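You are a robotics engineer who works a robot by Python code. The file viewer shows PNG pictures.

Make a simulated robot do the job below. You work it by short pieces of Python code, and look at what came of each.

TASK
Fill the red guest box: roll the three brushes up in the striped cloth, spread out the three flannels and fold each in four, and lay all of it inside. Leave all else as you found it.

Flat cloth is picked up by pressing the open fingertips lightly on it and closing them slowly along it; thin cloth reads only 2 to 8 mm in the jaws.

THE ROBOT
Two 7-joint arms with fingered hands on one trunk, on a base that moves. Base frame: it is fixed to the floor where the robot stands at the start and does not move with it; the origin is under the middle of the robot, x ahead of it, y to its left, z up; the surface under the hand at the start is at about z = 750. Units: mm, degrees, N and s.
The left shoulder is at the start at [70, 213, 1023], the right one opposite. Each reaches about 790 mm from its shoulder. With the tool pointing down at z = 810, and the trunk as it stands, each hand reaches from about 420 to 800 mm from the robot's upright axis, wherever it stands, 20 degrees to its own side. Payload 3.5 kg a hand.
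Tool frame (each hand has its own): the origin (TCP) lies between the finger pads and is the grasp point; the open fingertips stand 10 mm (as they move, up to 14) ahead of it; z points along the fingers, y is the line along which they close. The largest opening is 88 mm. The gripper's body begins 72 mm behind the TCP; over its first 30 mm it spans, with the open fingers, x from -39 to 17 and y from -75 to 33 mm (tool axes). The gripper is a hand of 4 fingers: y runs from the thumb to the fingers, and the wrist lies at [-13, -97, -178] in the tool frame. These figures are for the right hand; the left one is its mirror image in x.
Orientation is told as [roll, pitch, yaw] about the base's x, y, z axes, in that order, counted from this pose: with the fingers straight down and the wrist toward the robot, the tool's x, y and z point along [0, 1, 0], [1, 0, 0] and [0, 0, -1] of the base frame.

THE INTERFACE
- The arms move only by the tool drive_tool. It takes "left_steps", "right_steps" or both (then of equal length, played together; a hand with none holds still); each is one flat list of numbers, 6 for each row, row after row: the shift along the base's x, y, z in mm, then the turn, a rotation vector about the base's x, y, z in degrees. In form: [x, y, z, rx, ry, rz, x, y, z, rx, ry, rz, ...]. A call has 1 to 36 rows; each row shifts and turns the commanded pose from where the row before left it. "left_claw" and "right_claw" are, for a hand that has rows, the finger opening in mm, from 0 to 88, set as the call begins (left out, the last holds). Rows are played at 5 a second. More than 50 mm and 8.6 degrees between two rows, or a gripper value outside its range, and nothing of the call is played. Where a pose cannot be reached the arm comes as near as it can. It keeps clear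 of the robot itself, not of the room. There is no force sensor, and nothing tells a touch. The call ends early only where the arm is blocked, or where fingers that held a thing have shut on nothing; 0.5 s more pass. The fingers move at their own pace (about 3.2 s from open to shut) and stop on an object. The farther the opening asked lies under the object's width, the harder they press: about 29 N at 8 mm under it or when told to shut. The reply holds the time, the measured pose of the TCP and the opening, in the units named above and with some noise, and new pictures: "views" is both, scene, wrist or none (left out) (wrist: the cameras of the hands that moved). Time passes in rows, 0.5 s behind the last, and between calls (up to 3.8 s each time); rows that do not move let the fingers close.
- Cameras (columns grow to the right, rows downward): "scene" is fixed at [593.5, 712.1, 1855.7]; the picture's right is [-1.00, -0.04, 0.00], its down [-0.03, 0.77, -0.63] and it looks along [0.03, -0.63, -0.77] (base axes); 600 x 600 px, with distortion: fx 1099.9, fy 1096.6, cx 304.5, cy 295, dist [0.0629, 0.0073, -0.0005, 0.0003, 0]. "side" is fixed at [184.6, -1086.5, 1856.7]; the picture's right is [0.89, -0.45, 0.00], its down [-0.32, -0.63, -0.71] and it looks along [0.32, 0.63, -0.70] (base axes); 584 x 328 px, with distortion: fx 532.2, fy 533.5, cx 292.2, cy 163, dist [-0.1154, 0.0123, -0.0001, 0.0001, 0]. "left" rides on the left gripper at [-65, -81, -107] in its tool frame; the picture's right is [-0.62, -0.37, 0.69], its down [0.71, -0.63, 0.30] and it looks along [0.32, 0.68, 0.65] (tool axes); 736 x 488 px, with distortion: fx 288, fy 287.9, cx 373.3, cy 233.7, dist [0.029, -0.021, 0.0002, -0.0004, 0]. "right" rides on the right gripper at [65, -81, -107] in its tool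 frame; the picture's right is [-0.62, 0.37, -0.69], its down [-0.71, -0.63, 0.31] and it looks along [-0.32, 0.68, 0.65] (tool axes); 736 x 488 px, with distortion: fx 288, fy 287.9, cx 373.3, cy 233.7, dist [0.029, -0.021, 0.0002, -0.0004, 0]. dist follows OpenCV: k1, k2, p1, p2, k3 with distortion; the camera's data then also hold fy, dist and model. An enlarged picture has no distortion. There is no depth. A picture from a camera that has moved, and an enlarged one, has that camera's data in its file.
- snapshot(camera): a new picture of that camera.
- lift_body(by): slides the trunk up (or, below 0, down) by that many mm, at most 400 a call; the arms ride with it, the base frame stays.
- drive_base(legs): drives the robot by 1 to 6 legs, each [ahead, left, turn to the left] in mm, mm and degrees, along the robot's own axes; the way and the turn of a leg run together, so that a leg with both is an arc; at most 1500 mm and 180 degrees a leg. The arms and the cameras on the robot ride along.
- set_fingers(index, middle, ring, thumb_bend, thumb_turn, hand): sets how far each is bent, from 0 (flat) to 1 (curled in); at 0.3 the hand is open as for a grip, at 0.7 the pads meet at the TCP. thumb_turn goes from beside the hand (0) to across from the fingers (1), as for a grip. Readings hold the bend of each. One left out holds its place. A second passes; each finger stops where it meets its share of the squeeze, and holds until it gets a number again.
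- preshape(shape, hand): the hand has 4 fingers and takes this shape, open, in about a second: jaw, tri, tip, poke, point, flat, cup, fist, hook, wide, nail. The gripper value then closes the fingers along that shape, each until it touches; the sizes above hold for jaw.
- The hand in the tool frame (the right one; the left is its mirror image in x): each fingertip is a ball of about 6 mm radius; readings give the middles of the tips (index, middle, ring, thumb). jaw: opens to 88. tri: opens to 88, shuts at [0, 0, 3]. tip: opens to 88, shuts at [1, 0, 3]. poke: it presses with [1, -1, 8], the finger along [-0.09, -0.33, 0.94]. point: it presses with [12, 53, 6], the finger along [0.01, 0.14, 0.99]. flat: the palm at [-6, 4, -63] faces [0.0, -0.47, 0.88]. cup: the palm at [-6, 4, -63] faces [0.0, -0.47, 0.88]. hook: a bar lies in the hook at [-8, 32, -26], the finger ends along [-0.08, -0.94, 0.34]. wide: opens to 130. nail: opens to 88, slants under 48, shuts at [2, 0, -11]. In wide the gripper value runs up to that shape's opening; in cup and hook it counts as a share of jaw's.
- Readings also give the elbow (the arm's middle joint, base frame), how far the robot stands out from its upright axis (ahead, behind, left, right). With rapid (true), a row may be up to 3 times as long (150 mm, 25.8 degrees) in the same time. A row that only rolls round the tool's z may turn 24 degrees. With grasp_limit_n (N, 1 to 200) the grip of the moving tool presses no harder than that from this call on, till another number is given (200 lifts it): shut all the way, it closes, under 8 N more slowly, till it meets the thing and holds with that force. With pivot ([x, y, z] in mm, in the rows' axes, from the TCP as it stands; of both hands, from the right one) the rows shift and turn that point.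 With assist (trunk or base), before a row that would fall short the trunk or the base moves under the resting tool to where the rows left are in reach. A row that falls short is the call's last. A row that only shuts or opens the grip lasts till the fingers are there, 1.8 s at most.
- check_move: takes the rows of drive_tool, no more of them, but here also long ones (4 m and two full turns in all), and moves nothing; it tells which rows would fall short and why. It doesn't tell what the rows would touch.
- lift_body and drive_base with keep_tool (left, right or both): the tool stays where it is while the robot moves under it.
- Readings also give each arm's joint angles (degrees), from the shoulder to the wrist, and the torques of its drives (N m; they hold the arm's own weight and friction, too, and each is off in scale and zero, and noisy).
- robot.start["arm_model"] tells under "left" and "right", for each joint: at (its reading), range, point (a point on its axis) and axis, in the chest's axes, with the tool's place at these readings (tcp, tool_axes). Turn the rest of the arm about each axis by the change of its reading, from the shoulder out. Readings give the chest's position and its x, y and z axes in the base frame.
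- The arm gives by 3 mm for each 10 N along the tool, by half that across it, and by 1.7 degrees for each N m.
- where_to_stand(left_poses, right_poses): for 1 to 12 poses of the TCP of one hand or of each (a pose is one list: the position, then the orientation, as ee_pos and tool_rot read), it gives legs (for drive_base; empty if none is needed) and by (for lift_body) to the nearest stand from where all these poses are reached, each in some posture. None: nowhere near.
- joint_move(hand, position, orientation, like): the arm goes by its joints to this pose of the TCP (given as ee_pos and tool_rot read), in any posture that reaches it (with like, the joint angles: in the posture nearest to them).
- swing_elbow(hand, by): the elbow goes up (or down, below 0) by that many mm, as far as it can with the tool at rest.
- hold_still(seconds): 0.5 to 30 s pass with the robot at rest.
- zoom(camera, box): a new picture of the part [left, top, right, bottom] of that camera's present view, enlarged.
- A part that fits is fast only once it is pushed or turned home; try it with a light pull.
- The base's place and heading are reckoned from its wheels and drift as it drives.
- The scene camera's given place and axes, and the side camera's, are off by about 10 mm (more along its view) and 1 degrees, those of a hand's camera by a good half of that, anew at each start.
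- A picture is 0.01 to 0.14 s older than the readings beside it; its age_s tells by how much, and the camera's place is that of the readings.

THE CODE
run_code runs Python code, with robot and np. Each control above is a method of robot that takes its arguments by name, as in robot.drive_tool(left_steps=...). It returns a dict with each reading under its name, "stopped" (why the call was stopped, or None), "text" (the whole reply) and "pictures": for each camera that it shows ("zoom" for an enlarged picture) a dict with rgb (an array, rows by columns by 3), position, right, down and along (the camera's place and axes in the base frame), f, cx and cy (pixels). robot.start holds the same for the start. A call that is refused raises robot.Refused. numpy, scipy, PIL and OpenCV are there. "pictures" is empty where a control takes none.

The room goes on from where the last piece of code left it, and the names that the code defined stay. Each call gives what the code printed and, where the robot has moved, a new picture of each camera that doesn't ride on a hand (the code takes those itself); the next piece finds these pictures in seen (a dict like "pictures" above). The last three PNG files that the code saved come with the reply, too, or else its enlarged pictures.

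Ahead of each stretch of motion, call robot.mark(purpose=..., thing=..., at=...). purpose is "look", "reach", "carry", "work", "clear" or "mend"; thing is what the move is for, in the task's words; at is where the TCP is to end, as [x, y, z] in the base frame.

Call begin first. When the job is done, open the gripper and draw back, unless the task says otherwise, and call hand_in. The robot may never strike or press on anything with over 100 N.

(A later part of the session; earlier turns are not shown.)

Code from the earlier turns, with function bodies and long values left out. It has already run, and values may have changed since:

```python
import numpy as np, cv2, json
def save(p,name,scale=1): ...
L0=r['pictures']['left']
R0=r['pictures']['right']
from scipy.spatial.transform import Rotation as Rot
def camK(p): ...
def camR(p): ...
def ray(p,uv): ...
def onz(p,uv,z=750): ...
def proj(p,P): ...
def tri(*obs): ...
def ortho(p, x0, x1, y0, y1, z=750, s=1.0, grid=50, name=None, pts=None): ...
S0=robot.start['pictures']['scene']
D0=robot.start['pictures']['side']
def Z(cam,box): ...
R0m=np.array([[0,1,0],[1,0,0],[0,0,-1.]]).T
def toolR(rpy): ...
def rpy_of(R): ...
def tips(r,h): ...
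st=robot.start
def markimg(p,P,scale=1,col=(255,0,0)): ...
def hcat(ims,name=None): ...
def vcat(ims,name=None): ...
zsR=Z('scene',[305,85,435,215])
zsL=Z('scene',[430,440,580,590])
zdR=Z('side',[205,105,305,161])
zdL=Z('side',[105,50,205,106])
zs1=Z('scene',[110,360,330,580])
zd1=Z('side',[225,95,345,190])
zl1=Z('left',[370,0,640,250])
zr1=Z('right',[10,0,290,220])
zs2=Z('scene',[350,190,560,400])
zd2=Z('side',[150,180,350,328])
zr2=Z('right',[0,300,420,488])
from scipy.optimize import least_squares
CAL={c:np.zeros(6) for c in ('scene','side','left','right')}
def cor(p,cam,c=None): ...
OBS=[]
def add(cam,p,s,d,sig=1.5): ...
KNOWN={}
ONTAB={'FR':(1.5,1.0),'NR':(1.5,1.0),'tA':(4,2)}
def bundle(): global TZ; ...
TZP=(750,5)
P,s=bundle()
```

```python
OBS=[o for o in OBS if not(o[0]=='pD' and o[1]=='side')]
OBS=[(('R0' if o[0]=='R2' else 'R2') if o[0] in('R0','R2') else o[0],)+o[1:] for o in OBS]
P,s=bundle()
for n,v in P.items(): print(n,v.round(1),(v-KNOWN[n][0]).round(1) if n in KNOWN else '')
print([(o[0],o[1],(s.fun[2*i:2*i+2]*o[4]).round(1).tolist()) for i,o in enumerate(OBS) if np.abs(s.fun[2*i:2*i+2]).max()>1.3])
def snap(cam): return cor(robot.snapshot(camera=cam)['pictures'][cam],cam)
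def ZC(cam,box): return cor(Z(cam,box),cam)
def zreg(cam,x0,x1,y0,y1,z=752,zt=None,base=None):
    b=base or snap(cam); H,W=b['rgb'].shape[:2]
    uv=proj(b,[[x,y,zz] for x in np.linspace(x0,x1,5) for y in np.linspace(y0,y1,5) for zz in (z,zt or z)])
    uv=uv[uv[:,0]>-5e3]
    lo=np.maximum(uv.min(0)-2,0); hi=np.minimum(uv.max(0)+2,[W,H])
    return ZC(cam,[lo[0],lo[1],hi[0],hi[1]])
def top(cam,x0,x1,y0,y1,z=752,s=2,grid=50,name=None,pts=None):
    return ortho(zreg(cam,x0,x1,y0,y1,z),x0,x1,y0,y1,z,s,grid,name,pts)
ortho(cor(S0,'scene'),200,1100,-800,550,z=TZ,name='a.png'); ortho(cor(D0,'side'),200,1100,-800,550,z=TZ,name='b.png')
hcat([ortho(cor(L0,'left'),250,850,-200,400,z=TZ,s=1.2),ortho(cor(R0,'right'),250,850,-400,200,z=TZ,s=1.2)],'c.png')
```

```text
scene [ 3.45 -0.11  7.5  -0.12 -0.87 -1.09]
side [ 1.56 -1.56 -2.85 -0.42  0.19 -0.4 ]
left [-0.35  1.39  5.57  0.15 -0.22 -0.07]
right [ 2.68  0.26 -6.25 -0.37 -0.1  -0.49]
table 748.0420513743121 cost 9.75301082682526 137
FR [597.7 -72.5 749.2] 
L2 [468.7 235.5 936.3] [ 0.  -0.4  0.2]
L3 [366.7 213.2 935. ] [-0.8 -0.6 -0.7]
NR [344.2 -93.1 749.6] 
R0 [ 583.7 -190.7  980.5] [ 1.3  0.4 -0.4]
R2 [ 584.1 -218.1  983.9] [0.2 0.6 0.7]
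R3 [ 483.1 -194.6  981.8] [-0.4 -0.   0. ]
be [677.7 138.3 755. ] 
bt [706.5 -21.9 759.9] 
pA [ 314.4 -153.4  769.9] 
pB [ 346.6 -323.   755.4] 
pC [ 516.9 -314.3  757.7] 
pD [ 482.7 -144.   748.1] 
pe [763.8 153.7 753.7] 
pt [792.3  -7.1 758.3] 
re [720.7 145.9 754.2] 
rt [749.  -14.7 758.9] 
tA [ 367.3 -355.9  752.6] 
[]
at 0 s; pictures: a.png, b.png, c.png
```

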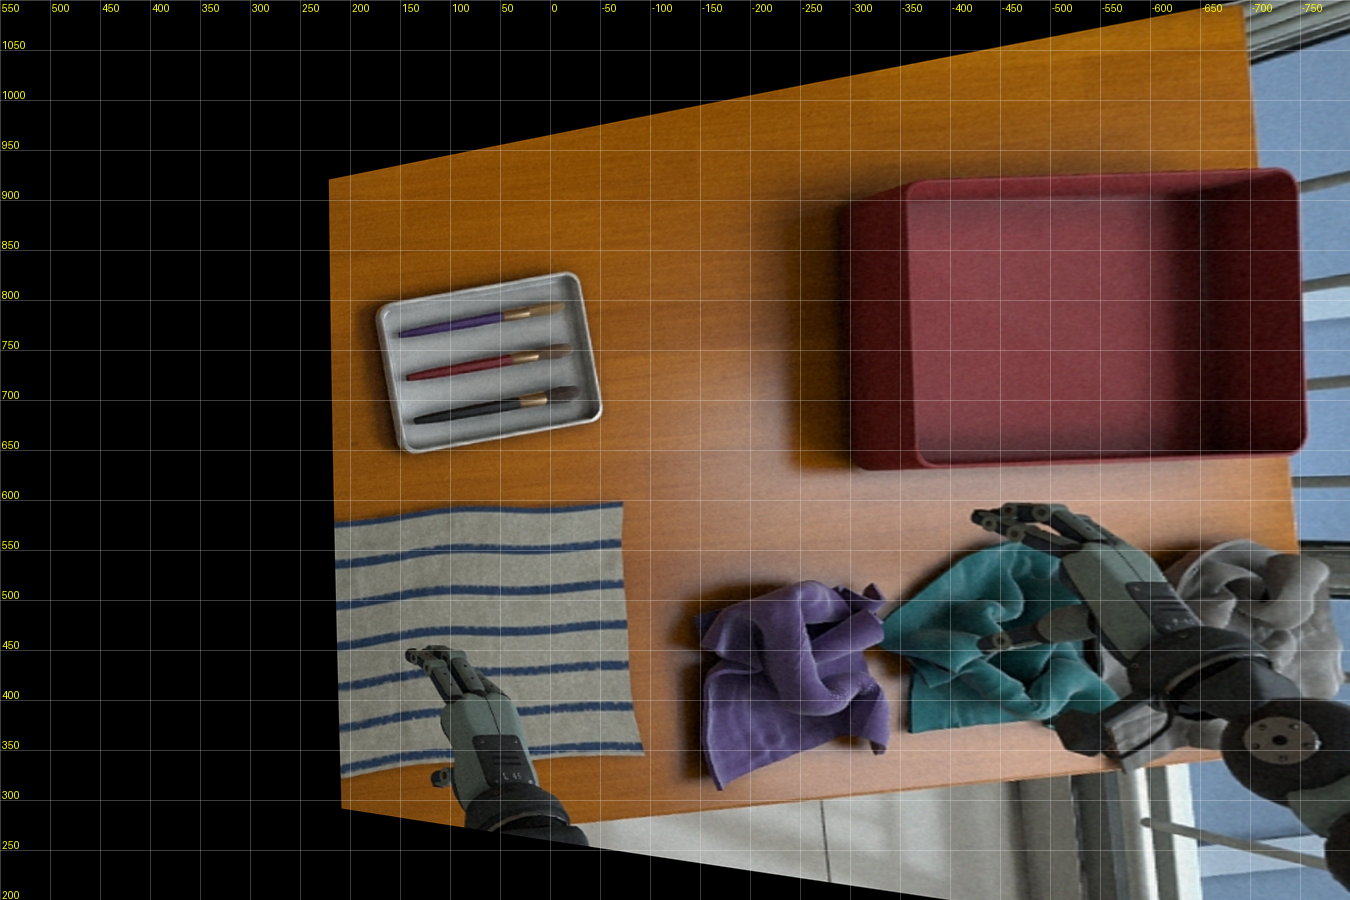

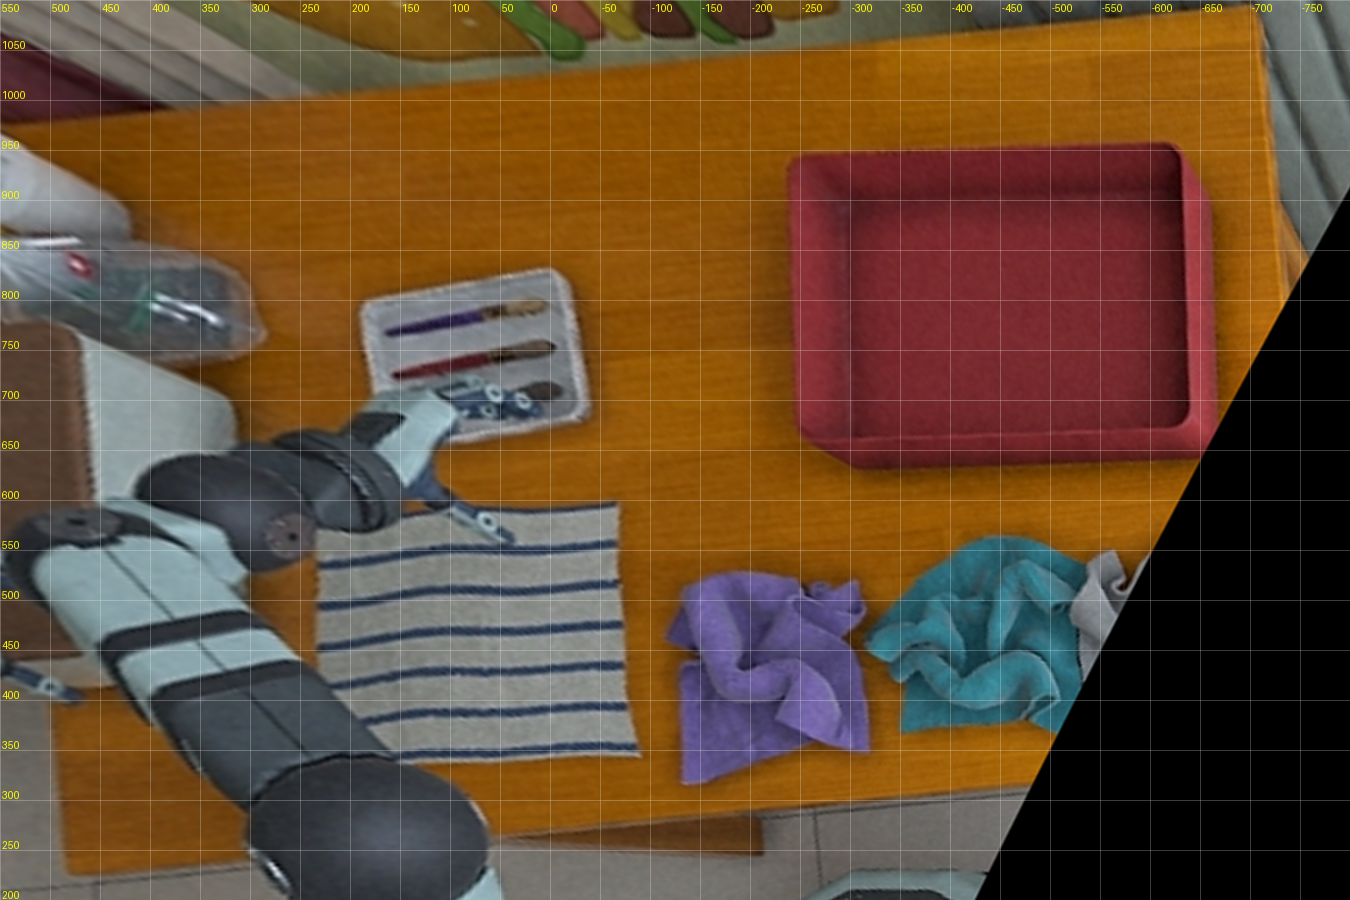

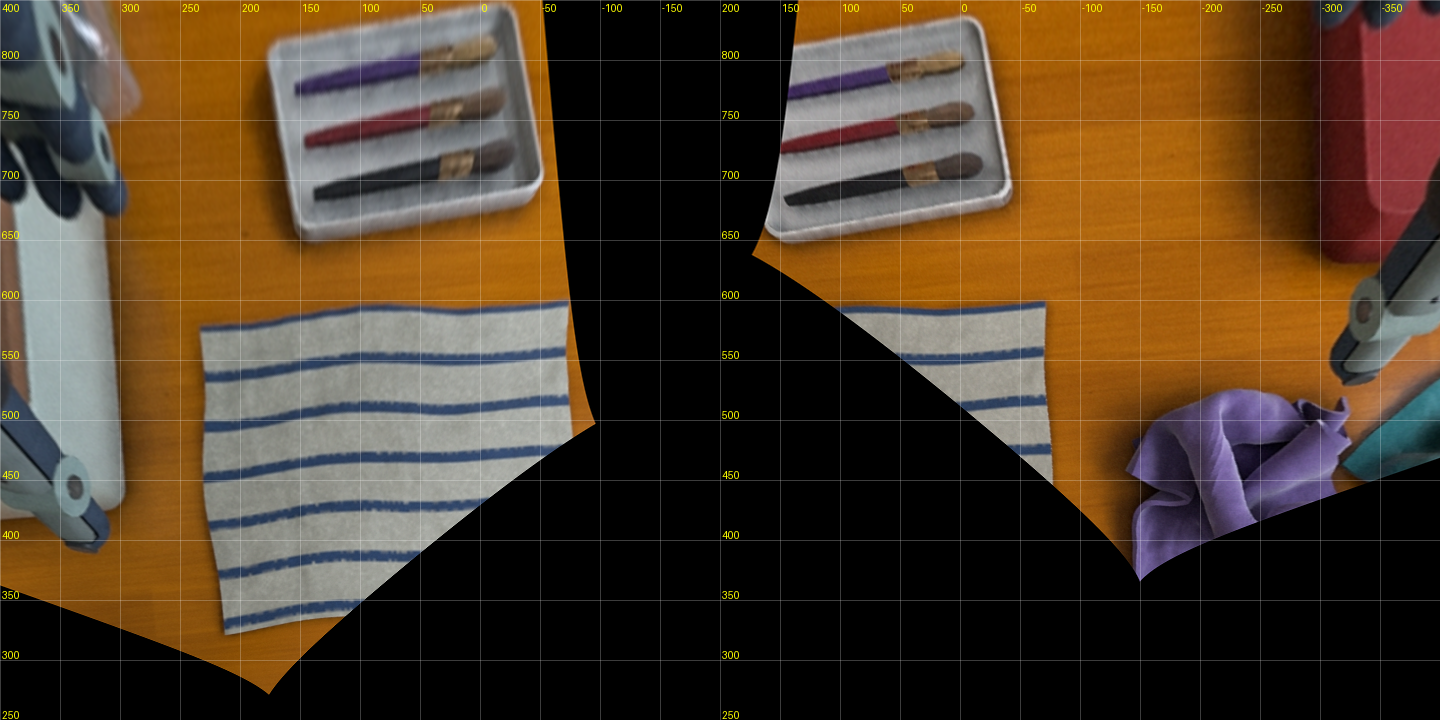

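```python
import shutil,os,importlib.util
print(shutil.which('gcc'),shutil.which('cc'),importlib.util.find_spec('numba'),os.cpu_count())
AM=robot.start['arm_model']
def rodr(a,t):
    K=np.array([[0,-a[2],a[1]],[a[2],0,-a[0]],[-a[1],a[0],0]]); return np.eye(3)+np.sin(t)*K+(1-np.cos(t))*K@K
ARM={}
for h in('left','right'):
    m=AM[h]; ax=np.array(m['axis'],float); ax/=np.linalg.norm(ax,axis=1,keepdims=True)
    U,_,Vt=np.linalg.svd(np.array(m['tool_axes'],float).T)
    ARM[h]=dict(at=np.array(m['at'],float),rg=np.array(m['range'],float),pt=np.array(m['point'],float),ax=ax,tcp=np.array(m['tcp'],float),R=U@Vt)
def fk(h,q):
    m=ARM[h];R=np.eye(3);t=np.zeros(3);P=[];A=[]
    for i in range(7):
        P.append(R@m['pt'][i]+t);A.append(R@m['ax'][i])
        Ri=rodr(m['ax'][i],np.radians(q[i]-m['at'][i])); t=t+R@(m['pt'][i]-Ri@m['pt'][i]); R=R@Ri
    return R@m['tcp']+t,R@m['R'],np.array(P),np.array(A)
def ik(h,p,R,q0,base=(0,0,0),cz=1022.5,it=80,marg=3):
    Rb=rodr([0,0,1],np.radians(base[2])); p=Rb.T@(np.array(p,float)-[base[0]+2,base[1],cz]); R=Rb.T@R
    q=np.array(q0,float);lo=ARM[h]['rg'][:,0]+marg;hi=ARM[h]['rg'][:,1]-marg
    for k in range(it):
        t,Rt,P,A=fk(h,q); e=np.r_[p-t,200*Rot.from_matrix(R@Rt.T).as_rotvec()]
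        if np.linalg.norm(e)<.3:break
        J=np.r_[np.cross(A,t-P).T,200*A.T]; w=np.ones(7)
        for _ in range(3):
            Jw=J*w; dq=w*(Jw.T@np.linalg.solve(Jw@Jw.T+100*np.eye(6),e)); dq=np.degrees(dq)
            bad=((q<=lo+1e-6)&(dq<0))|((q>=hi-1e-6)&(dq>0))
            if not bad.any():break
            w[bad]=0
        dq*=min(1,15/max(np.abs(dq).max(),1e-9)); q=np.clip(q+dq,lo,hi)
    return q,float(np.linalg.norm(e)),Rb@P[3]+[base[0]+2,base[1],cz]
def Rt(yaw=0,th=0,roll=0):
    # yaw about z, then pitch th about the hand's own sideways axis, roll about its forward axis
    return rodr([0,0,1],np.radians(yaw))@rodr([0,1,0],np.radians(th))@rodr([1,0,0],np.radians(roll))@R0m
cd=cor(zd2,'side'); print('leg foot',onz(cd,np.array([200,323])/2,0),onz(cd,np.array([255,298])/2,0))
def thrange(h,p,yaw,base,cz):
    q0,e,_=ik(h,p,Rt(yaw),ARM[h]['at'],base,cz)
    if e>1: return None
    out=[]
    for sg in(-1,1):
        q=q0;last=0
        for th in range(10,140,10):
            q,e,_=ik(h,p,Rt(yaw,sg*th),q,base,cz,it=40)
            if e>1:break
            last=sg*th
        out.append(last)
    return out
for cz in(1022,1120,1220):
  for h,yaw,y in(('left',0,70),('right',0,70),('left',-90,150),('right',90,0)):
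    print(cz,h,yaw,[(x,thrange(h,[x,y,765],yaw,(0,0,0),cz)) for x in(280,330,380,430,480,550,620,700)])
```

```text
None None None 2
leg foot [286.56615299 373.08036212   0.        ] [3.44055291e+02 3.77249587e+02 2.27373675e-13]
1022 left 0 [(280, None), (330, None), (380, [0, 100]), (430, [-20, 90]), (480, [-20, 70]), (550, [-60, 50]), (620, [-80, 30]), (700, [-90, 10])]
1022 right 0 [(280, None), (330, None), (380, [0, 90]), (430, [-10, 50]), (480, [-20, 40]), (550, [-30, 20]), (620, [-70, 0]), (700, None)]
1022 left -90 [(280, None), (330, [-120, 80]), (380, [-110, 80]), (430, [-110, 70]), (480, [-100, 70]), (550, [-70, 60]), (620, [-20, 50]), (700, None)]
1022 right 90 [(280, [-120, 50]), (330, [-130, 50]), (380, [-120, 50]), (430, [-120, 50]), (480, [-100, 40]), (550, [-80, 30]), (620, [-40, 10]), (700, None)]
1120 left 0 [(280, None), (330, [0, 110]), (380, [-10, 90]), (430, [-10, 80]), (480, [-50, 60]), (550, [-70, 40]), (620, [-80, 30]), (700, [-70, 0])]
1120 right 0 [(280, None), (330, None), (380, [0, 50]), (430, [-10, 40]), (480, [-20, 30]), (550, [-60, 20]), (620, [-60, 10]), (700, None)]
1120 left -90 [(280, [-100, 70]), (330, [-90, 80]), (380, [-90, 70]), (430, [-80, 70]), (480, [-70, 70]), (550, [-40, 50]), (620, [0, 30]), (700, None)]
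1120 right 90 [(280, [-110, 50]), (330, [-100, 50]), (380, [-100, 50]), (430, [-90, 50]), (480, [-70, 40]), (550, [-50, 30]), (620, None), (700, None)]
1220 left 0 [(280, None), (330, [0, 90]), (380, [-40, 80]), (430, [-50, 60]), (480, [-60, 50]), (550, [-70, 30]), (620, [-60, 10]), (700, None)]
1220 right 0 [(280, None), (330, [0, 60]), (380, [-50, 40]), (430, [-50, 30]), (480, [-50, 20]), (550, [-50, 20]), (620, None), (700, None)]
1220 left -90 [(280, [-80, 70]), (330, [-70, 70]), (380, [-60, 70]), (430, [-50, 70]), (480, [-40, 60]), (550, [-10, 60]), (620, None), (700, None)]
1220 right 90 [(280, [-80, 50]), (330, [-80, 50]), (380, [-70, 50]), (430, [-60, 50]), (480, [-50, 30]), (550, [-20, 20]), (620, None), (700, None)]
at 0 s; pictures: none, as the robot has not moved
```

```python
zd3=ZC('side',[0,0,292,328]); save(zd3,'a.png',2)
zs3=ZC('scene',[70,10,310,250]); zd4=ZC('side',[295,160,545,328]); hcat([zs3,zd4],'b.png')
zs4=ZC('scene',[330,0,510,230]); save(zs4,'c.png',1.6)
```

```text
at 0 s; pictures: a.png, b.png, c.png
```

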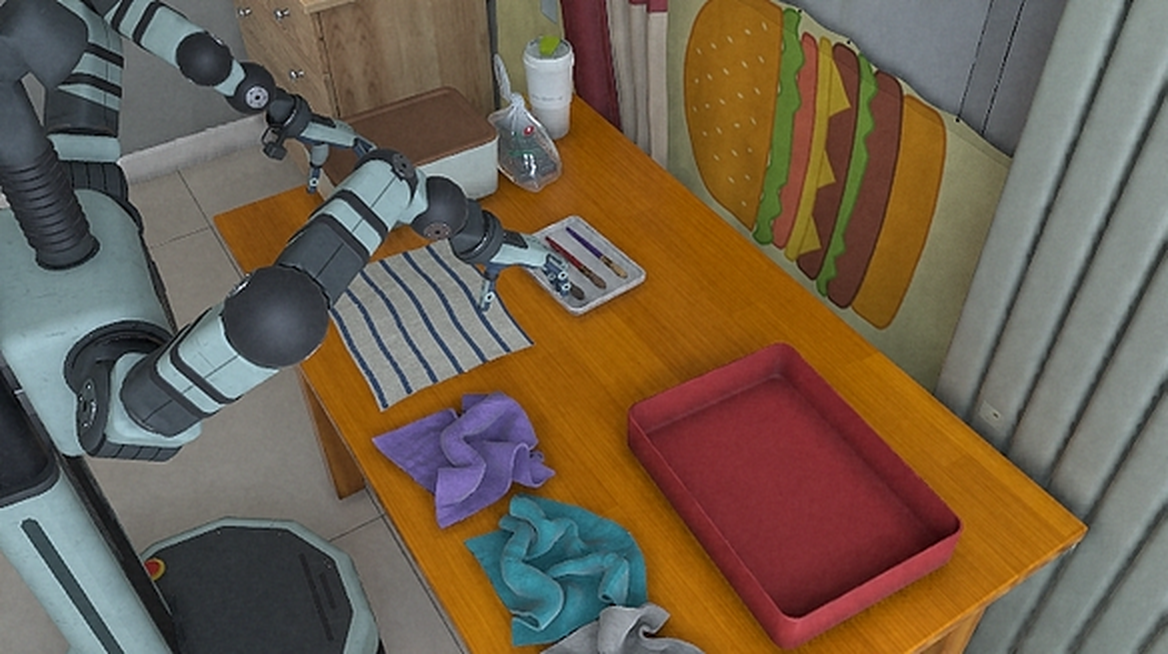

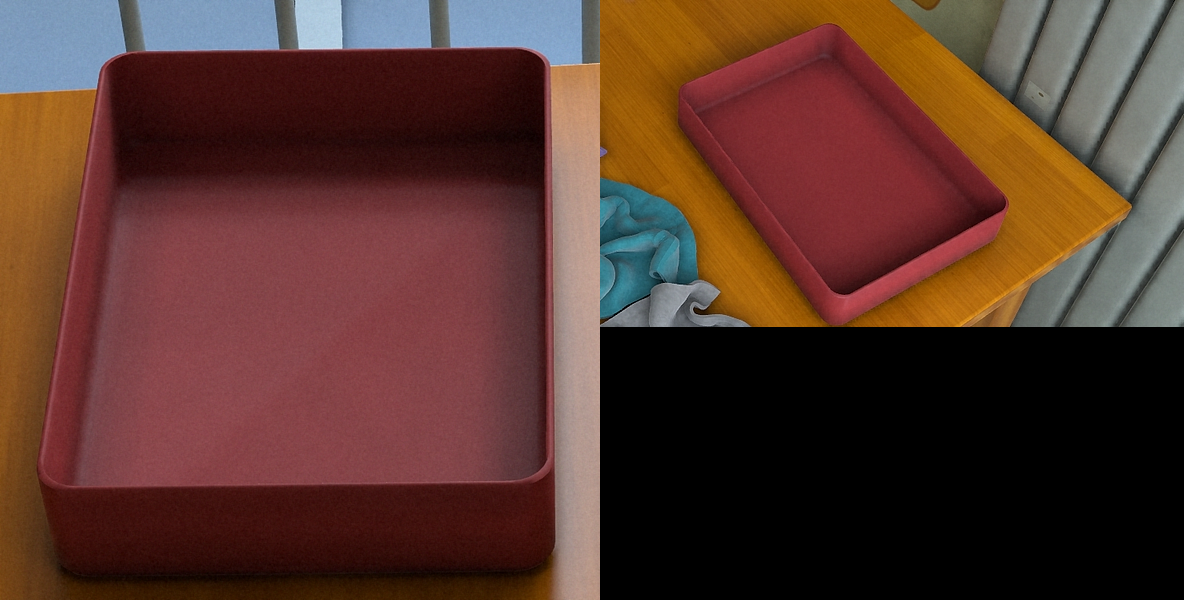

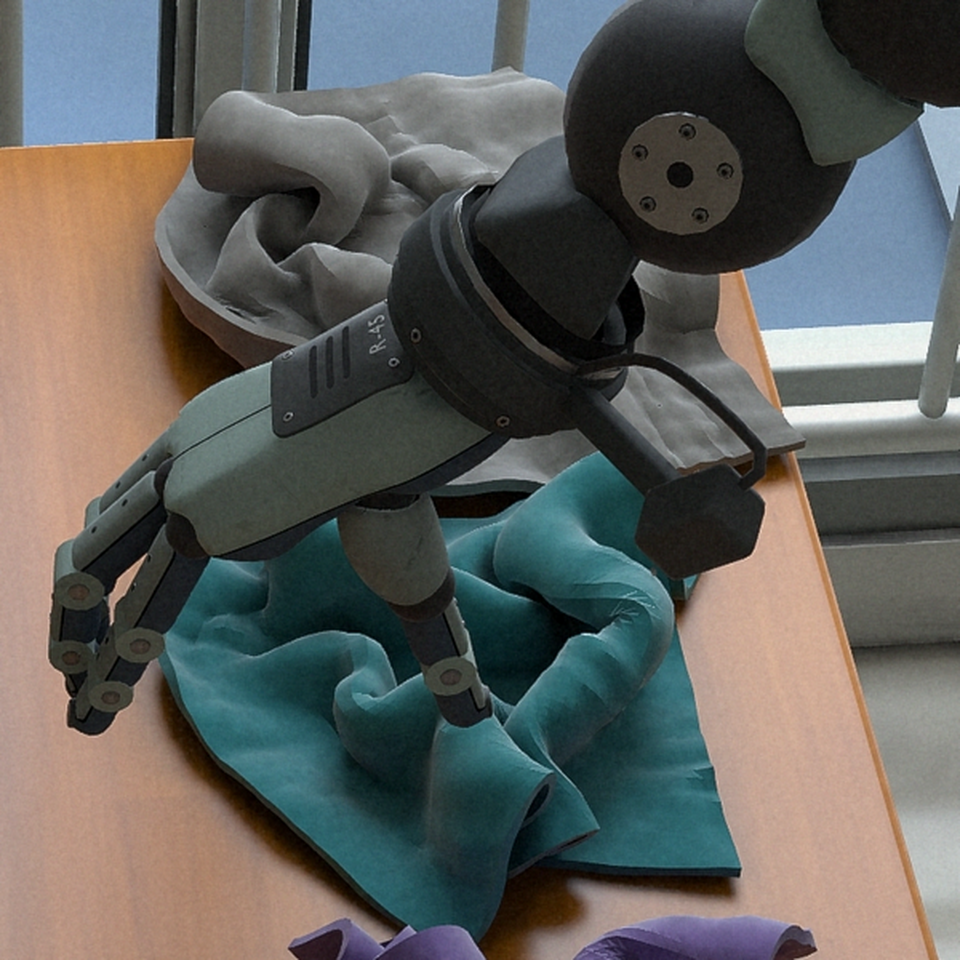

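```python
from scipy.interpolate import PchipInterpolator
LAST=st; LOG=[]
CMD={h:[np.array(st[h+'_ee_pos'],float),toolR(st[h+'_tool_rot'])] for h in('left','right')}
def meas(h,r=None):
    r=r or LAST; return np.array(r[h+'_ee_pos'],float),toolR(r[h+'_tool_rot'])
def ytr(R): return Rot.from_matrix(R@R0m.T).as_euler('ZYX',degrees=True)
def sync(*hs):
    for h in hs or('left','right'): CMD[h]=list(meas(h))
def show(r,hs=('left','right')):
    print('t',r['time'],'stopped:',r['stopped'],'base',r['robot x, y, heading'],'chest',r['chest position'])
    for h in hs:
        p,R=meas(h,r); print(' ',h,p,'ytr',ytr(R).round(1),'err',(p-CMD[h][0]).round(1),'w',r[h+'_width'],'q',np.round(r[h+'_joint angles']).astype(int).tolist())
def plan(L=None,R=None,v=38,w=7.5,acc=14,start=None):
    # L,R: lists of (pos,rot or None); equal length; v: speed in mm a row, one number or one per leg
    W={h:x for h,x in(('left',L),('right',R)) if x}; n=len(next(iter(W.values()))); v=np.broadcast_to(v,n).astype(float)
    Pp={};Rv={};S=start or CMD
    for h,x in W.items():
        ps=[S[h][0]];Rs=[S[h][1]]
        for p,Rr in x: ps.append(ps[-1] if p is None else np.array(p,float)); Rs.append(Rs[-1] if Rr is None else Rr)
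        Pp[h]=np.array(ps); Rm=Rs[len(Rs)//2]; Rv[h]=(np.array([Rot.from_matrix(a@Rm.T).as_rotvec(degrees=True) for a in Rs]),Rm)
    seg=np.max([np.maximum(np.linalg.norm(np.diff(Pp[h],axis=0),axis=1),np.linalg.norm(np.diff(Rv[h][0],axis=0),axis=1)*3) for h in W],axis=0)
    k=np.r_[0,np.cumsum(np.maximum(seg,1e-3))]; u=np.linspace(0,k[-1],600)
    fp={h:PchipInterpolator(k,Pp[h]) for h in W}; fr={h:PchipInterpolator(k,Rv[h][0]) for h in W}
    d=np.max([np.linalg.norm(np.diff(fp[h](u),axis=0),axis=1) for h in W],axis=0); a=np.max([np.linalg.norm(np.diff(fr[h](u),axis=0),axis=1) for h in W],axis=0)
    vl=v[np.clip(np.searchsorted(k,u[:-1],side='right')-1,0,n-1)]
    ds=np.maximum(np.maximum(d,a*vl/w*np.minimum(1,38/vl)),1e-6); ds=np.maximum(ds,a*vl/w)
    sp=np.r_[0,vl[1:],0]
    for i in range(1,len(sp)): sp[i]=min(sp[i],np.sqrt(sp[i-1]**2+2*acc*ds[i-1]))
    for i in range(len(sp)-2,-1,-1): sp[i]=min(sp[i],np.sqrt(sp[i+1]**2+2*acc*ds[i]))
    T=np.r_[0,np.cumsum(ds/np.maximum((sp[1:]+sp[:-1])/2,1e-6))]; N=max(1,int(np.ceil(T[-1])))
    uu=np.interp(np.arange(1,N+1)*T[-1]/N,T,u)
    return {h:[(p,Rot.from_rotvec(r,degrees=True).as_matrix()@Rv[h][1]) for p,r in zip(fp[h](uu),fr[h](uu))] for h in W}
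def rows(pl,start=None):
    out={};S=start or CMD
    for h,x in pl.items():
        p0,Rp=S[h];o=[]
        for p,Rr in x: o+=list(p-p0)+list(Rot.from_matrix(Rr@Rp.T).as_rotvec(degrees=True)); p0,Rp=p,Rr
        out[h+'_steps']=[round(float(t),3) for t in o]
    return out
def pad(pl,before=0,after=0):
    return {h:[tuple(CMD[h])]*before+x+[x[-1]]*after for h,x in pl.items()}
def chk(pl):
    r=robot.check_move(**rows({h:x[:36] for h,x in pl.items()})); print(len(next(iter(pl.values()))),'rows:',r['text'][:600]); return r
def play(pl,lc=None,rc=None,quiet=False,**kw):
    global LAST
    N=len(next(iter(pl.values())))
    for i in range(0,N,36):
        part={h:x[i:i+36] for h,x in pl.items()}; a=rows(part)
        if i==0:
            if lc is not None:a['left_claw']=lc
            if rc is not None:a['right_claw']=rc
        r=robot.drive_tool(**a,**kw); LAST=r; LOG.append({k:v for k,v in r.items() if k!='pictures'})
        for h in part: CMD[h]=list(part[h][-1])
        if r['stopped']:
            print(r['text']); show(r,list(pl)); raise RuntimeError('stopped')
    if not quiet: show(r,list(pl))
    return r
def go(L=None,R=None,v=38,lc=None,rc=None,w=7.5,acc=14,after=0,before=0,**kw): return play(pad(plan(L,R,v,w,acc),before,after),lc,rc,**kw)
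def claw(lc=None,rc=None,n=1,**kw):
    return play({h:[tuple(CMD[h])]*n for h,c in(('left',lc),('right',rc)) if c is not None},lc,rc,**kw)
def mark(purpose,thing,at): robot.mark(purpose=purpose,thing=thing,at=[round(float(t),1) for t in at])
def reach(h,p,R,base,cz):
    q,e,el=ik(h,p,R,LAST[h+'_joint angles'],base,cz,it=120); return round(e,1),q.round().astype(int).tolist(),el.round().astype(int).tolist()
for base in((60,0,0),(80,0,0),(80,30,0)):
  for cz in(1022,):
    print(base,cz)
    for nm,h,p,R in(('purple','left',[779,66,760],Rt(10)),('black','right',[693,51,760],Rt(10)),('Lplace','left',[470,-5,760],Rt(-86)),('Rplace','right',[470,10,770],Rt(94)),
      ('Lnear','left',[395,-58,758],Rt(-86)),('Rfar','right',[545,-48,758],Rt(94)),('Rfar2','right',[540,40,775],Rt(94,40)),('Lfar','left',[545,-48,758],Rt(-86)),('Rnear','right',[395,-58,758],Rt(94)),('Rnear2','right',[390,40,775],Rt(94,45))):
        print('  ',nm,reach(h,p,R,base,cz))
```

```text
(60, 0, 0) 1022
   purple (0.3, [90, -17, 20, 15, 38, -30, -12], [408, 117, 994])
   black (0.0, [103, -10, 50, 56, 43, -1, -24], [412, -138, 1071])
   Lplace (0.0, [112, 24, 52, 112, 20, -9, -87], [394, 314, 1110])
   Rplace (0.2, [112, 23, 54, 109, 21, -16, -93], [395, -308, 1112])
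   Lnear (0.2, [110, 17, 58, 122, 22, 6, -76], [406, 274, 1109])
   Rfar (0.0, [110, 25, 48, 92, 19, -31, -103], [396, -318, 1099])
   Rfar2 (1.2, [103, -20, 64, 49, 78, -28, -115], [393, -88, 1073])
   Lfar (0.0, [108, 12, 52, 89, 17, -21, -87], [414, 253, 1096])
   Rnear (0.0, [114, 39, 50, 129, 23, -7, -99], [357, -383, 1105])
   Rnear2 (0.0, [125, -20, 60, 98, 52, -30, -68], [359, -90, 1164])
(80, 0, 0) 1022
   purple (0.0, [98, -9, 41, 36, 46, -10, -19], [438, 148, 1042])
   black (0.1, [106, -8, 51, 64, 44, 3, -20], [432, -149, 1084])
   Lplace (0.0, [112, 25, 53, 116, 20, -5, -86], [412, 319, 1111])
   Rplace (0.3, [112, 24, 54, 113, 21, -13, -92], [413, -313, 1114])
   Lnear (0.2, [110, 16, 59, 126, 24, 10, -74], [427, 273, 1108])
   Rfar (0.0, [111, 27, 49, 98, 19, -27, -102], [411, -328, 1102])
   Rfar2 (0.2, [116, -20, 48, 69, 51, -40, -91], [400, -92, 1125])
   Lfar (0.0, [109, 14, 53, 94, 18, -17, -86], [431, 261, 1100])
   Rnear (0.0, [114, 40, 50, 133, 24, -3, -98], [375, -388, 1104])
   Rnear2 (0.0, [125, -20, 62, 102, 52, -28, -64], [377, -90, 1167])
(80, 30, 0) 1022
   purple (0.1, [94, -17, 36, 24, 47, -17, -18], [428, 143, 1019])
   black (0.0, [107, -3, 51, 70, 43, 6, -21], [436, -147, 1091])
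   Lplace (0.0, [111, 20, 54, 114, 20, -4, -82], [421, 321, 1111])
   Rplace (0.0, [114, 30, 52, 116, 22, -14, -95], [402, -309, 1114])
   Lnear (0.1, [109, 11, 61, 122, 24, 10, -70], [432, 272, 1108])
   Rfar (0.0, [112, 31, 47, 99, 20, -29, -106], [400, -318, 1103])
   Rfar2 (0.0, [119, -15, 46, 77, 47, -38, -89], [404, -86, 1140])
   Lfar (0.0, [108, 9, 54, 91, 18, -17, -83], [435, 265, 1097])
   Rnear (0.1, [116, 47, 47, 135, 25, -6, -102], [353, -384, 1101])
   Rnear2 (0.3, [125, -15, 62, 109, 52, -25, -64], [385, -85, 1173])
at 0 s; pictures: none, as the robot has not moved
```

```python
mark('reach','brushes',[497,213,937])
r=robot.drive_base(legs=[[80,0,0]]); LAST=r; sync(); show(r); print(r['text'])
L1=snap('left'); R1=snap('right'); S1=snap('scene')
hcat([top('left',620,860,-70,200,z=757,s=2.5),top('right',620,860,-70,200,z=757,s=2.5)],'a.png')
top('scene',620,860,-70,200,z=757,s=2.5,name='b.png')
```

```text
t 1.8 stopped: None base [79.7, -0.9, 0.1] chest [81.4, 0.1, 1022.3]
  left [495.9 213.  937.3] ytr [-0.2  0.1  0.2] err [0. 0. 0.] w 87.6 q [158, 48, 48, 137, 64, -2, -8]
  right [ 612.2 -195.8  983.9] ytr [-0.4  0.4 -0.3] err [0. 0. 0.] w 87.6 q [145, 35, 54, 104, 62, -9, -24]
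time: 1.8
left_ee_pos: [495.9, 213.0, 937.3]
left_tool_rot: [0.2, 0.1, -0.2]
left_width: 87.6
left_shape: jaw
left_bend: [0.3, 0.3, 0.3, 0.3, 0.97]
left_fingertips: [[-5.2, 49.1, 2.2], [9.3, 50.0, 3.0], [22.7, 51.0, 0.5], [0.3, -50.1, 1.0]]
left_joint angles: [158.4, 47.9, 48.4, 137.1, 63.6, -2.0, -8.2]
left_joint torques: [7.92, -6.08, 4.74, -2.57, -0.11, 0.5, 0.12]
left_elbow: [246.0, 417.1, 1214.9]
right_ee_pos: [612.2, -195.8, 983.9]
right_tool_rot: [-0.3, 0.4, -0.4]
right_width: 87.6
right_shape: jaw
right_bend: [0.3, 0.3, 0.3, 0.3, 0.97]
right_fingertips: [[5.0, 48.8, 2.0], [-8.7, 49.9, 3.1], [-22.7, 50.4, -0.1], [0.8, -50.1, 1.9]]
right_joint angles: [145.2, 35.0, 53.7, 104.0, 62.3, -8.6, -23.6]
right_joint torques: [11.64, -2.39, 4.82, -3.39, -0.42, 0.33, -0.04]
right_elbow: [309.1, -363.0, 1222.0]
trunk travel left (down, up): [-586.0, 254.0]
robot x, y, heading: [79.7, -0.9, 0.1]
stands out: [600.0, 260.0, 490.0, 440.0]
chest position: [81.4, 0.1, 1022.3]
chest axes: [[1.0, -0.0003, -0.002], [0.0003, 1.0, -0.0002], [0.002, 0.0002, 1.0]]
at 2 s; pictures: scene, side, a.png, b.png
```

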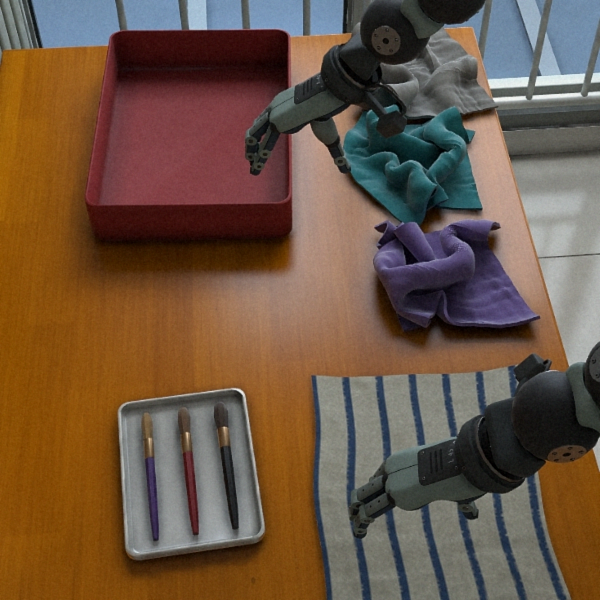

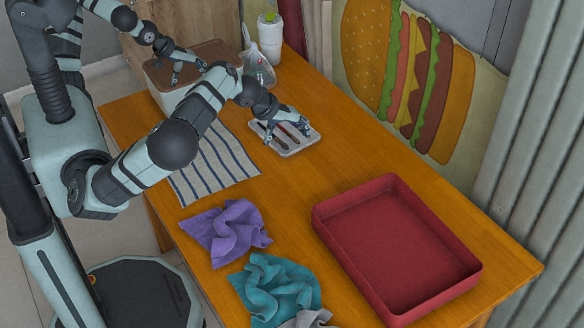

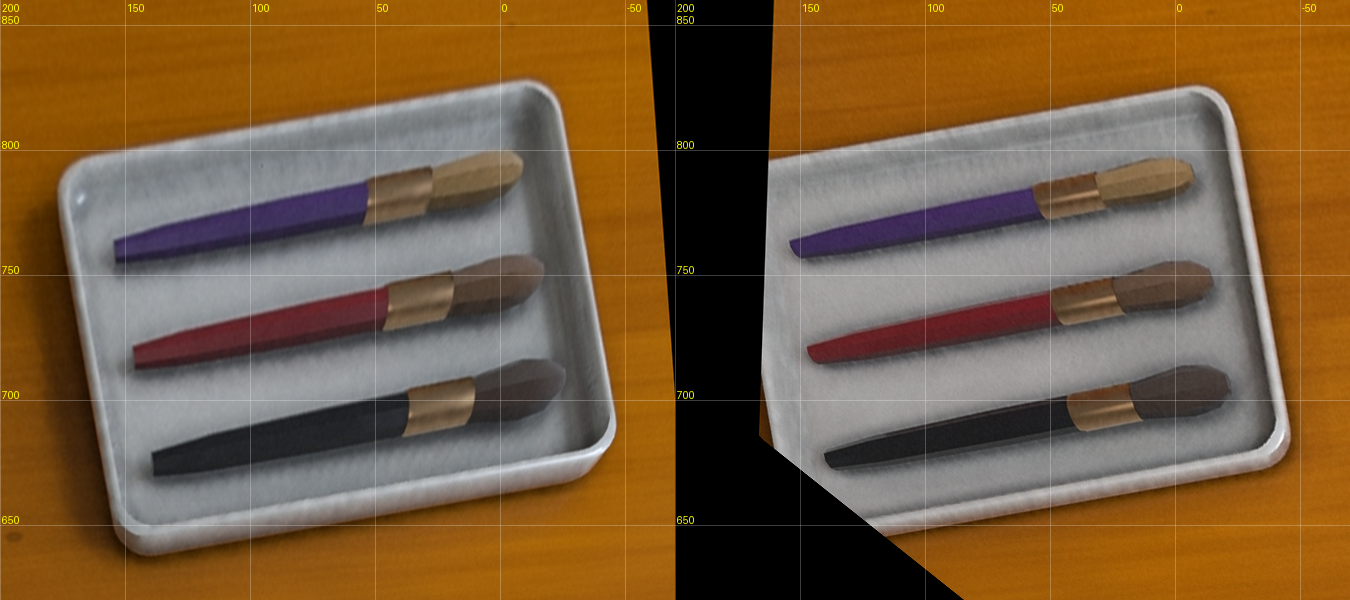

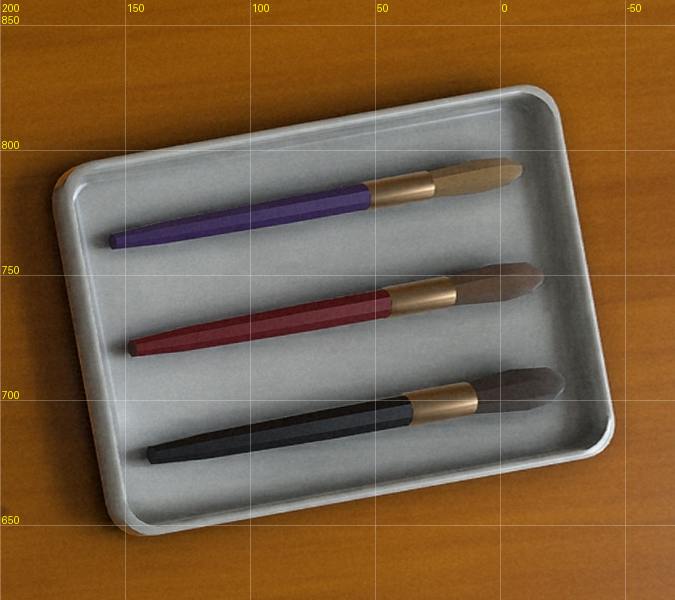

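```python
gR=np.array([736.2,57,761.])
mark('reach','red brush',gR)
pl=plan(L=[([700,85,850],Rt(9)),(gR+[0,0,28],Rt(10))],v=30); chk(pl)
r=play(pl,lc=26); print(r['left_fingertips'],r['left_bend'],r['left_joint torques'],tips(r,'left').round(1))
zl=ZC('left',[250,130,560,400]); zs=zreg('scene',690,790,0,130,755,830); zd=zreg('side',690,790,0,130,755,830)
T=tips(r,'left')
hcat([markimg(zl,np.r_[T,[gR-[0,0,4]]]),markimg(zs,T)],'a.png'); markimg(zd,T,1.5).save('b.png')
```

```text
14 rows: every row is in reach
left fingertips at the last pose, as now bent (base frame): [[785.0, 61.0, 787.0], [784.0, 74.0, 786.0], [781.0, 88.0, 789.0], [687.0, 48.0, 789.0]]
t 5.5 stopped: None base [79.7, -0.9, 0.1] chest [82.9, -1.2, 1022.5]
  left [736.   57.  789.1] ytr [10.1  0.3  0.1] err [-0.2  0.   0.1] w 24.6 q [110, -2, 45, 63, 50, -2, -9]
[[-4.5, 17.6, 2.5], [8.4, 19.3, 2.0], [23.7, 20.4, 0.1], [-0.3, -20.3, 3.0]] [0.59, 0.58, 0.58, 0.59, 1.0] [18.95, 2.37, 3.74, -2.45, -0.16, 0.5, 0.17] [[754.1  55.7 786.5]
 [753.5  68.7 787. ]
 [751.9  83.9 788.9]
 [716.1  53.1 786.2]]
at 6 s; pictures: scene, side, a.png, b.png
```

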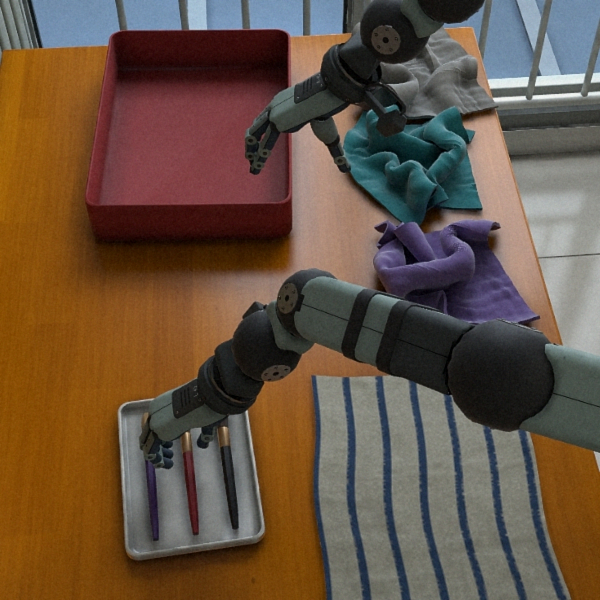

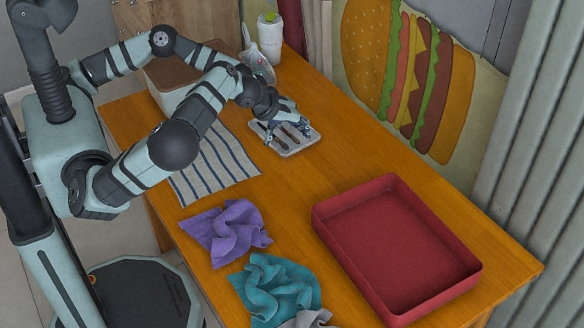

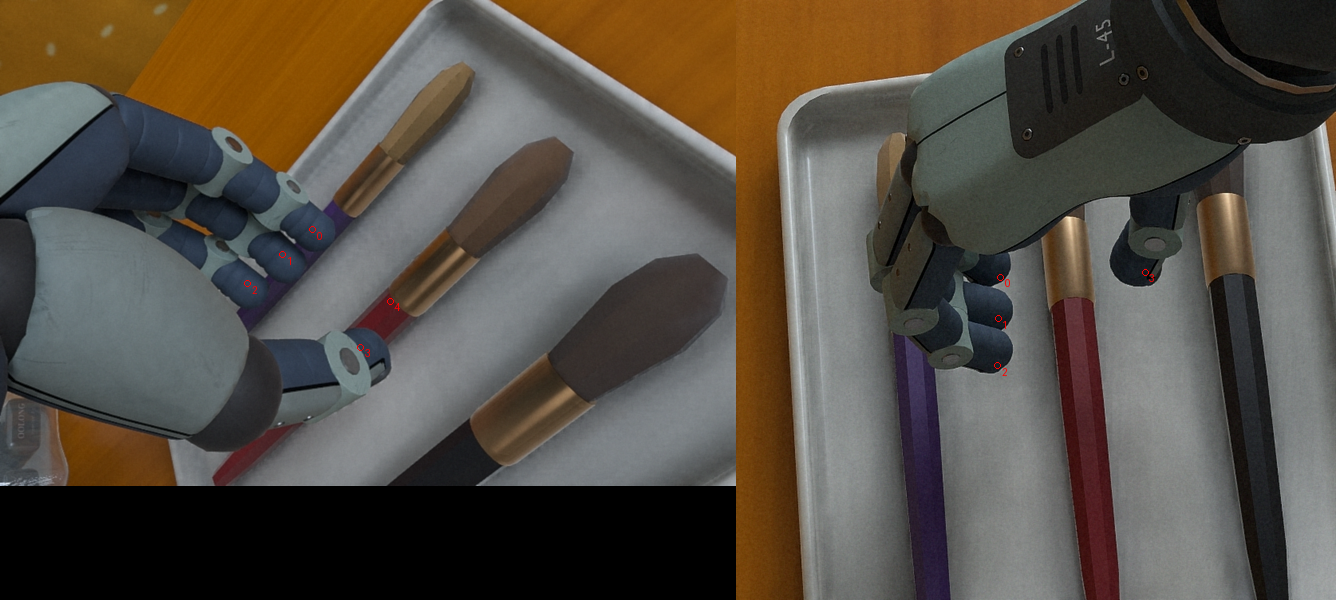

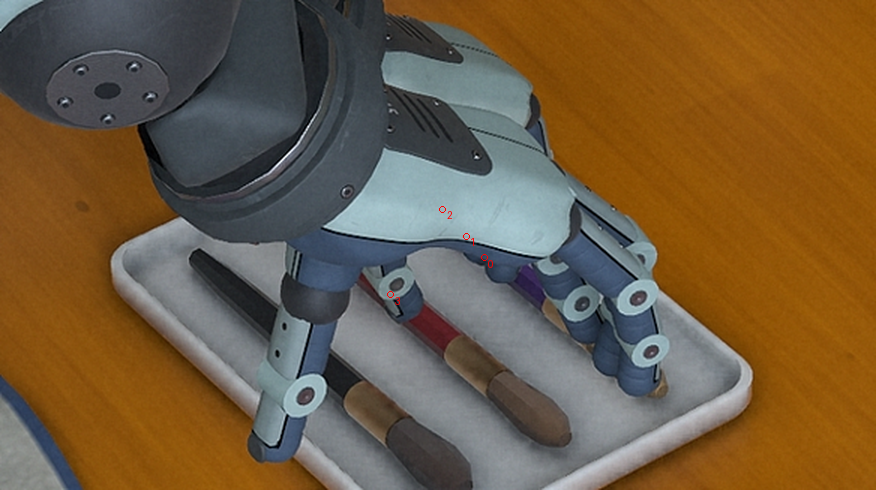

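```python
def jac(h,r):
    t,Rr,P,A=fk(h,r[h+'_joint angles']); Rc=np.array(r['chest axes']).T
    return (Rc@np.cross(A,t-P).T)/1000
def dforce(h,r0,r1):
    dt=np.array(r1[h+'_joint torques'])-np.array(r0[h+'_joint torques']); J=jac(h,r1)
    w=1/np.array([.35,.3,.2,.15,.05,.05,.05])
    return -np.linalg.lstsq((J*w).T,dt*w,rcond=None)[0].round(1)
r0=LAST
r=go(L=[(gR+[0,0,.5],None)],v=12,acc=6); print(r['left_joint torques'],dforce('left',r0,r))
zl=ZC('left',[280,200,480,400]); zs=zreg('scene',700,780,20,110,755,790); zd=zreg('side',700,780,20,110,755,790)
T=tips(r,'left')
hcat([markimg(zl,T),markimg(zs,T)],'a.png'); markimg(zd,T,1.5).save('b.png')
```

```text
t 6.8 stopped: None base [79.7, -0.9, 0.1] chest [82.9, -1.2, 1022.5]
  left [736.4  57.  761.8] ytr [10.1  0.3  0.1] err [0.2 0.  0.3] w 24.6 q [107, -3, 44, 61, 48, 0, -9]
[18.55, 0.95, 3.38, -2.78, -0.21, 0.39, 0.1] [-0.1  0.3  0.5]
at 7 s; pictures: scene, side, a.png, b.png
```

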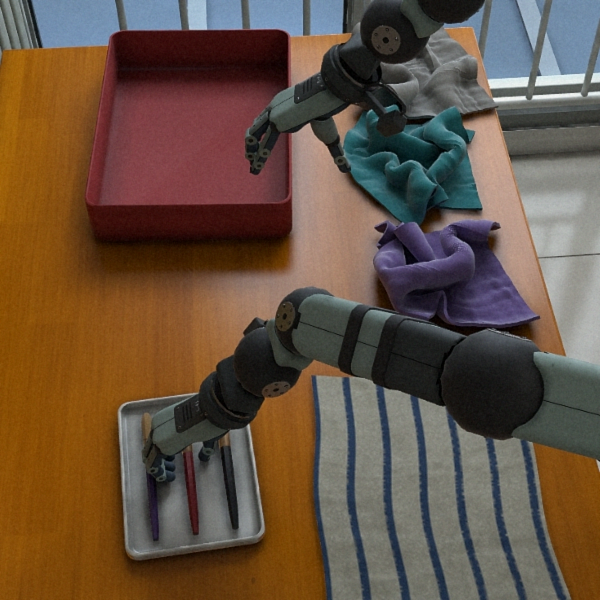

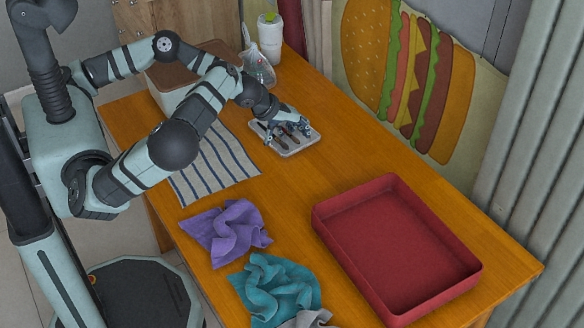

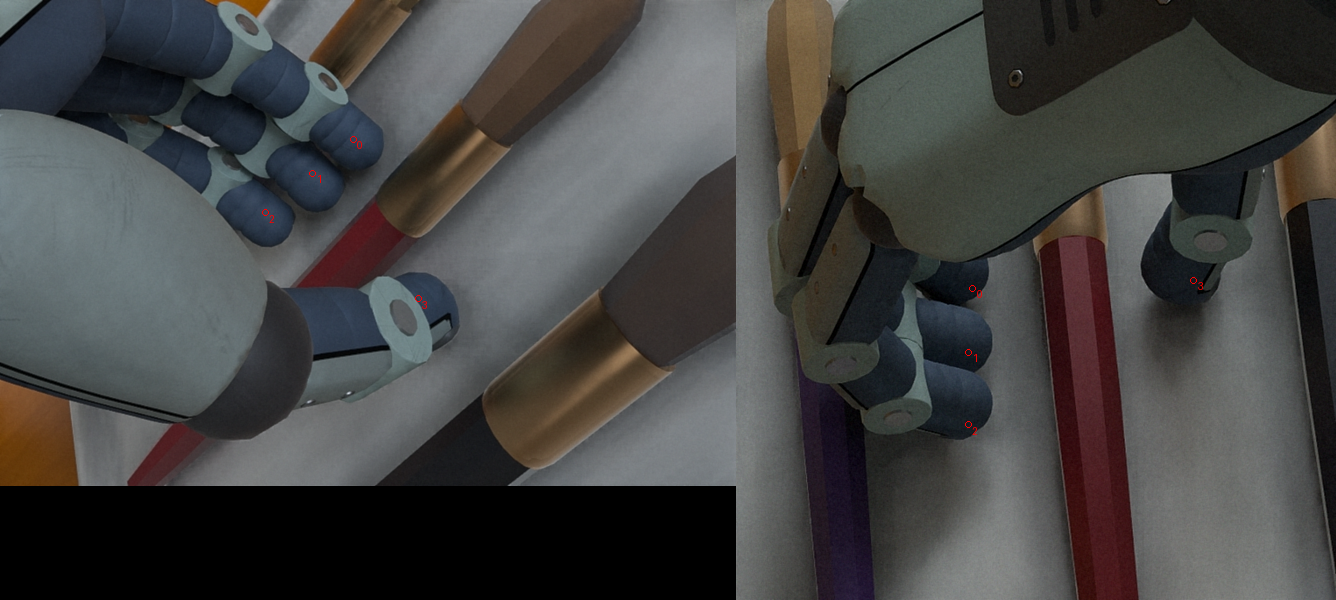

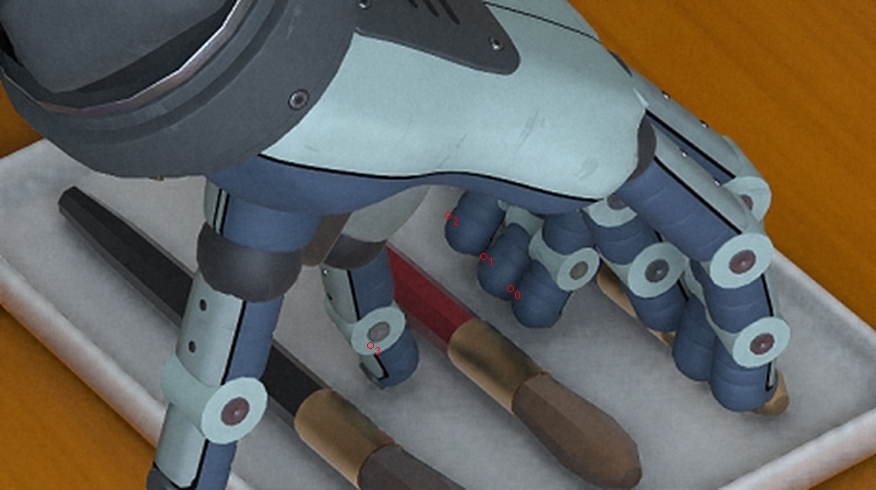

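```python
r0=LAST
r=play({'left':[(gR+[-1,0,-1],Rt(10))]*5},lc=0,grasp_limit_n=10); print(r['left_joint torques'],dforce('left',r0,r),r['left_fingertips'])
zl=ZC('left',[280,200,480,400]); save(zl,'a.png')
if r['left_width']>7:
    mark('carry','red brush',[476,-12,762])
    r=go(L=[(gR+[-1,0,20],None),(gR+[-25,-3,50],Rt(3))],v=[14,25],acc=8)
    zl2=ZC('left',[200,130,560,440]); hcat([zl,zl2],'a.png')
```

```text
t 8.3 stopped: None base [79.7, -0.9, 0.1] chest [82.4, -1.2, 1022.5]
  left [734.4  57.  761.6] ytr [10.   0.3  0.1] err [-0.8  0.   1.6] w 5.8 q [107, -3, 44, 62, 48, 0, -8]
[17.24, 2.02, 3.16, -2.4, -0.1, 0.25, 0.14] [-0.5 -0.3  2.3] [[-4.5, 9.2, 2.5], [9.0, 8.6, 2.8], [24.5, 7.8, -0.1], [-0.3, -11.7, 2.6]]
at 8 s; pictures: scene, side, a.png
```

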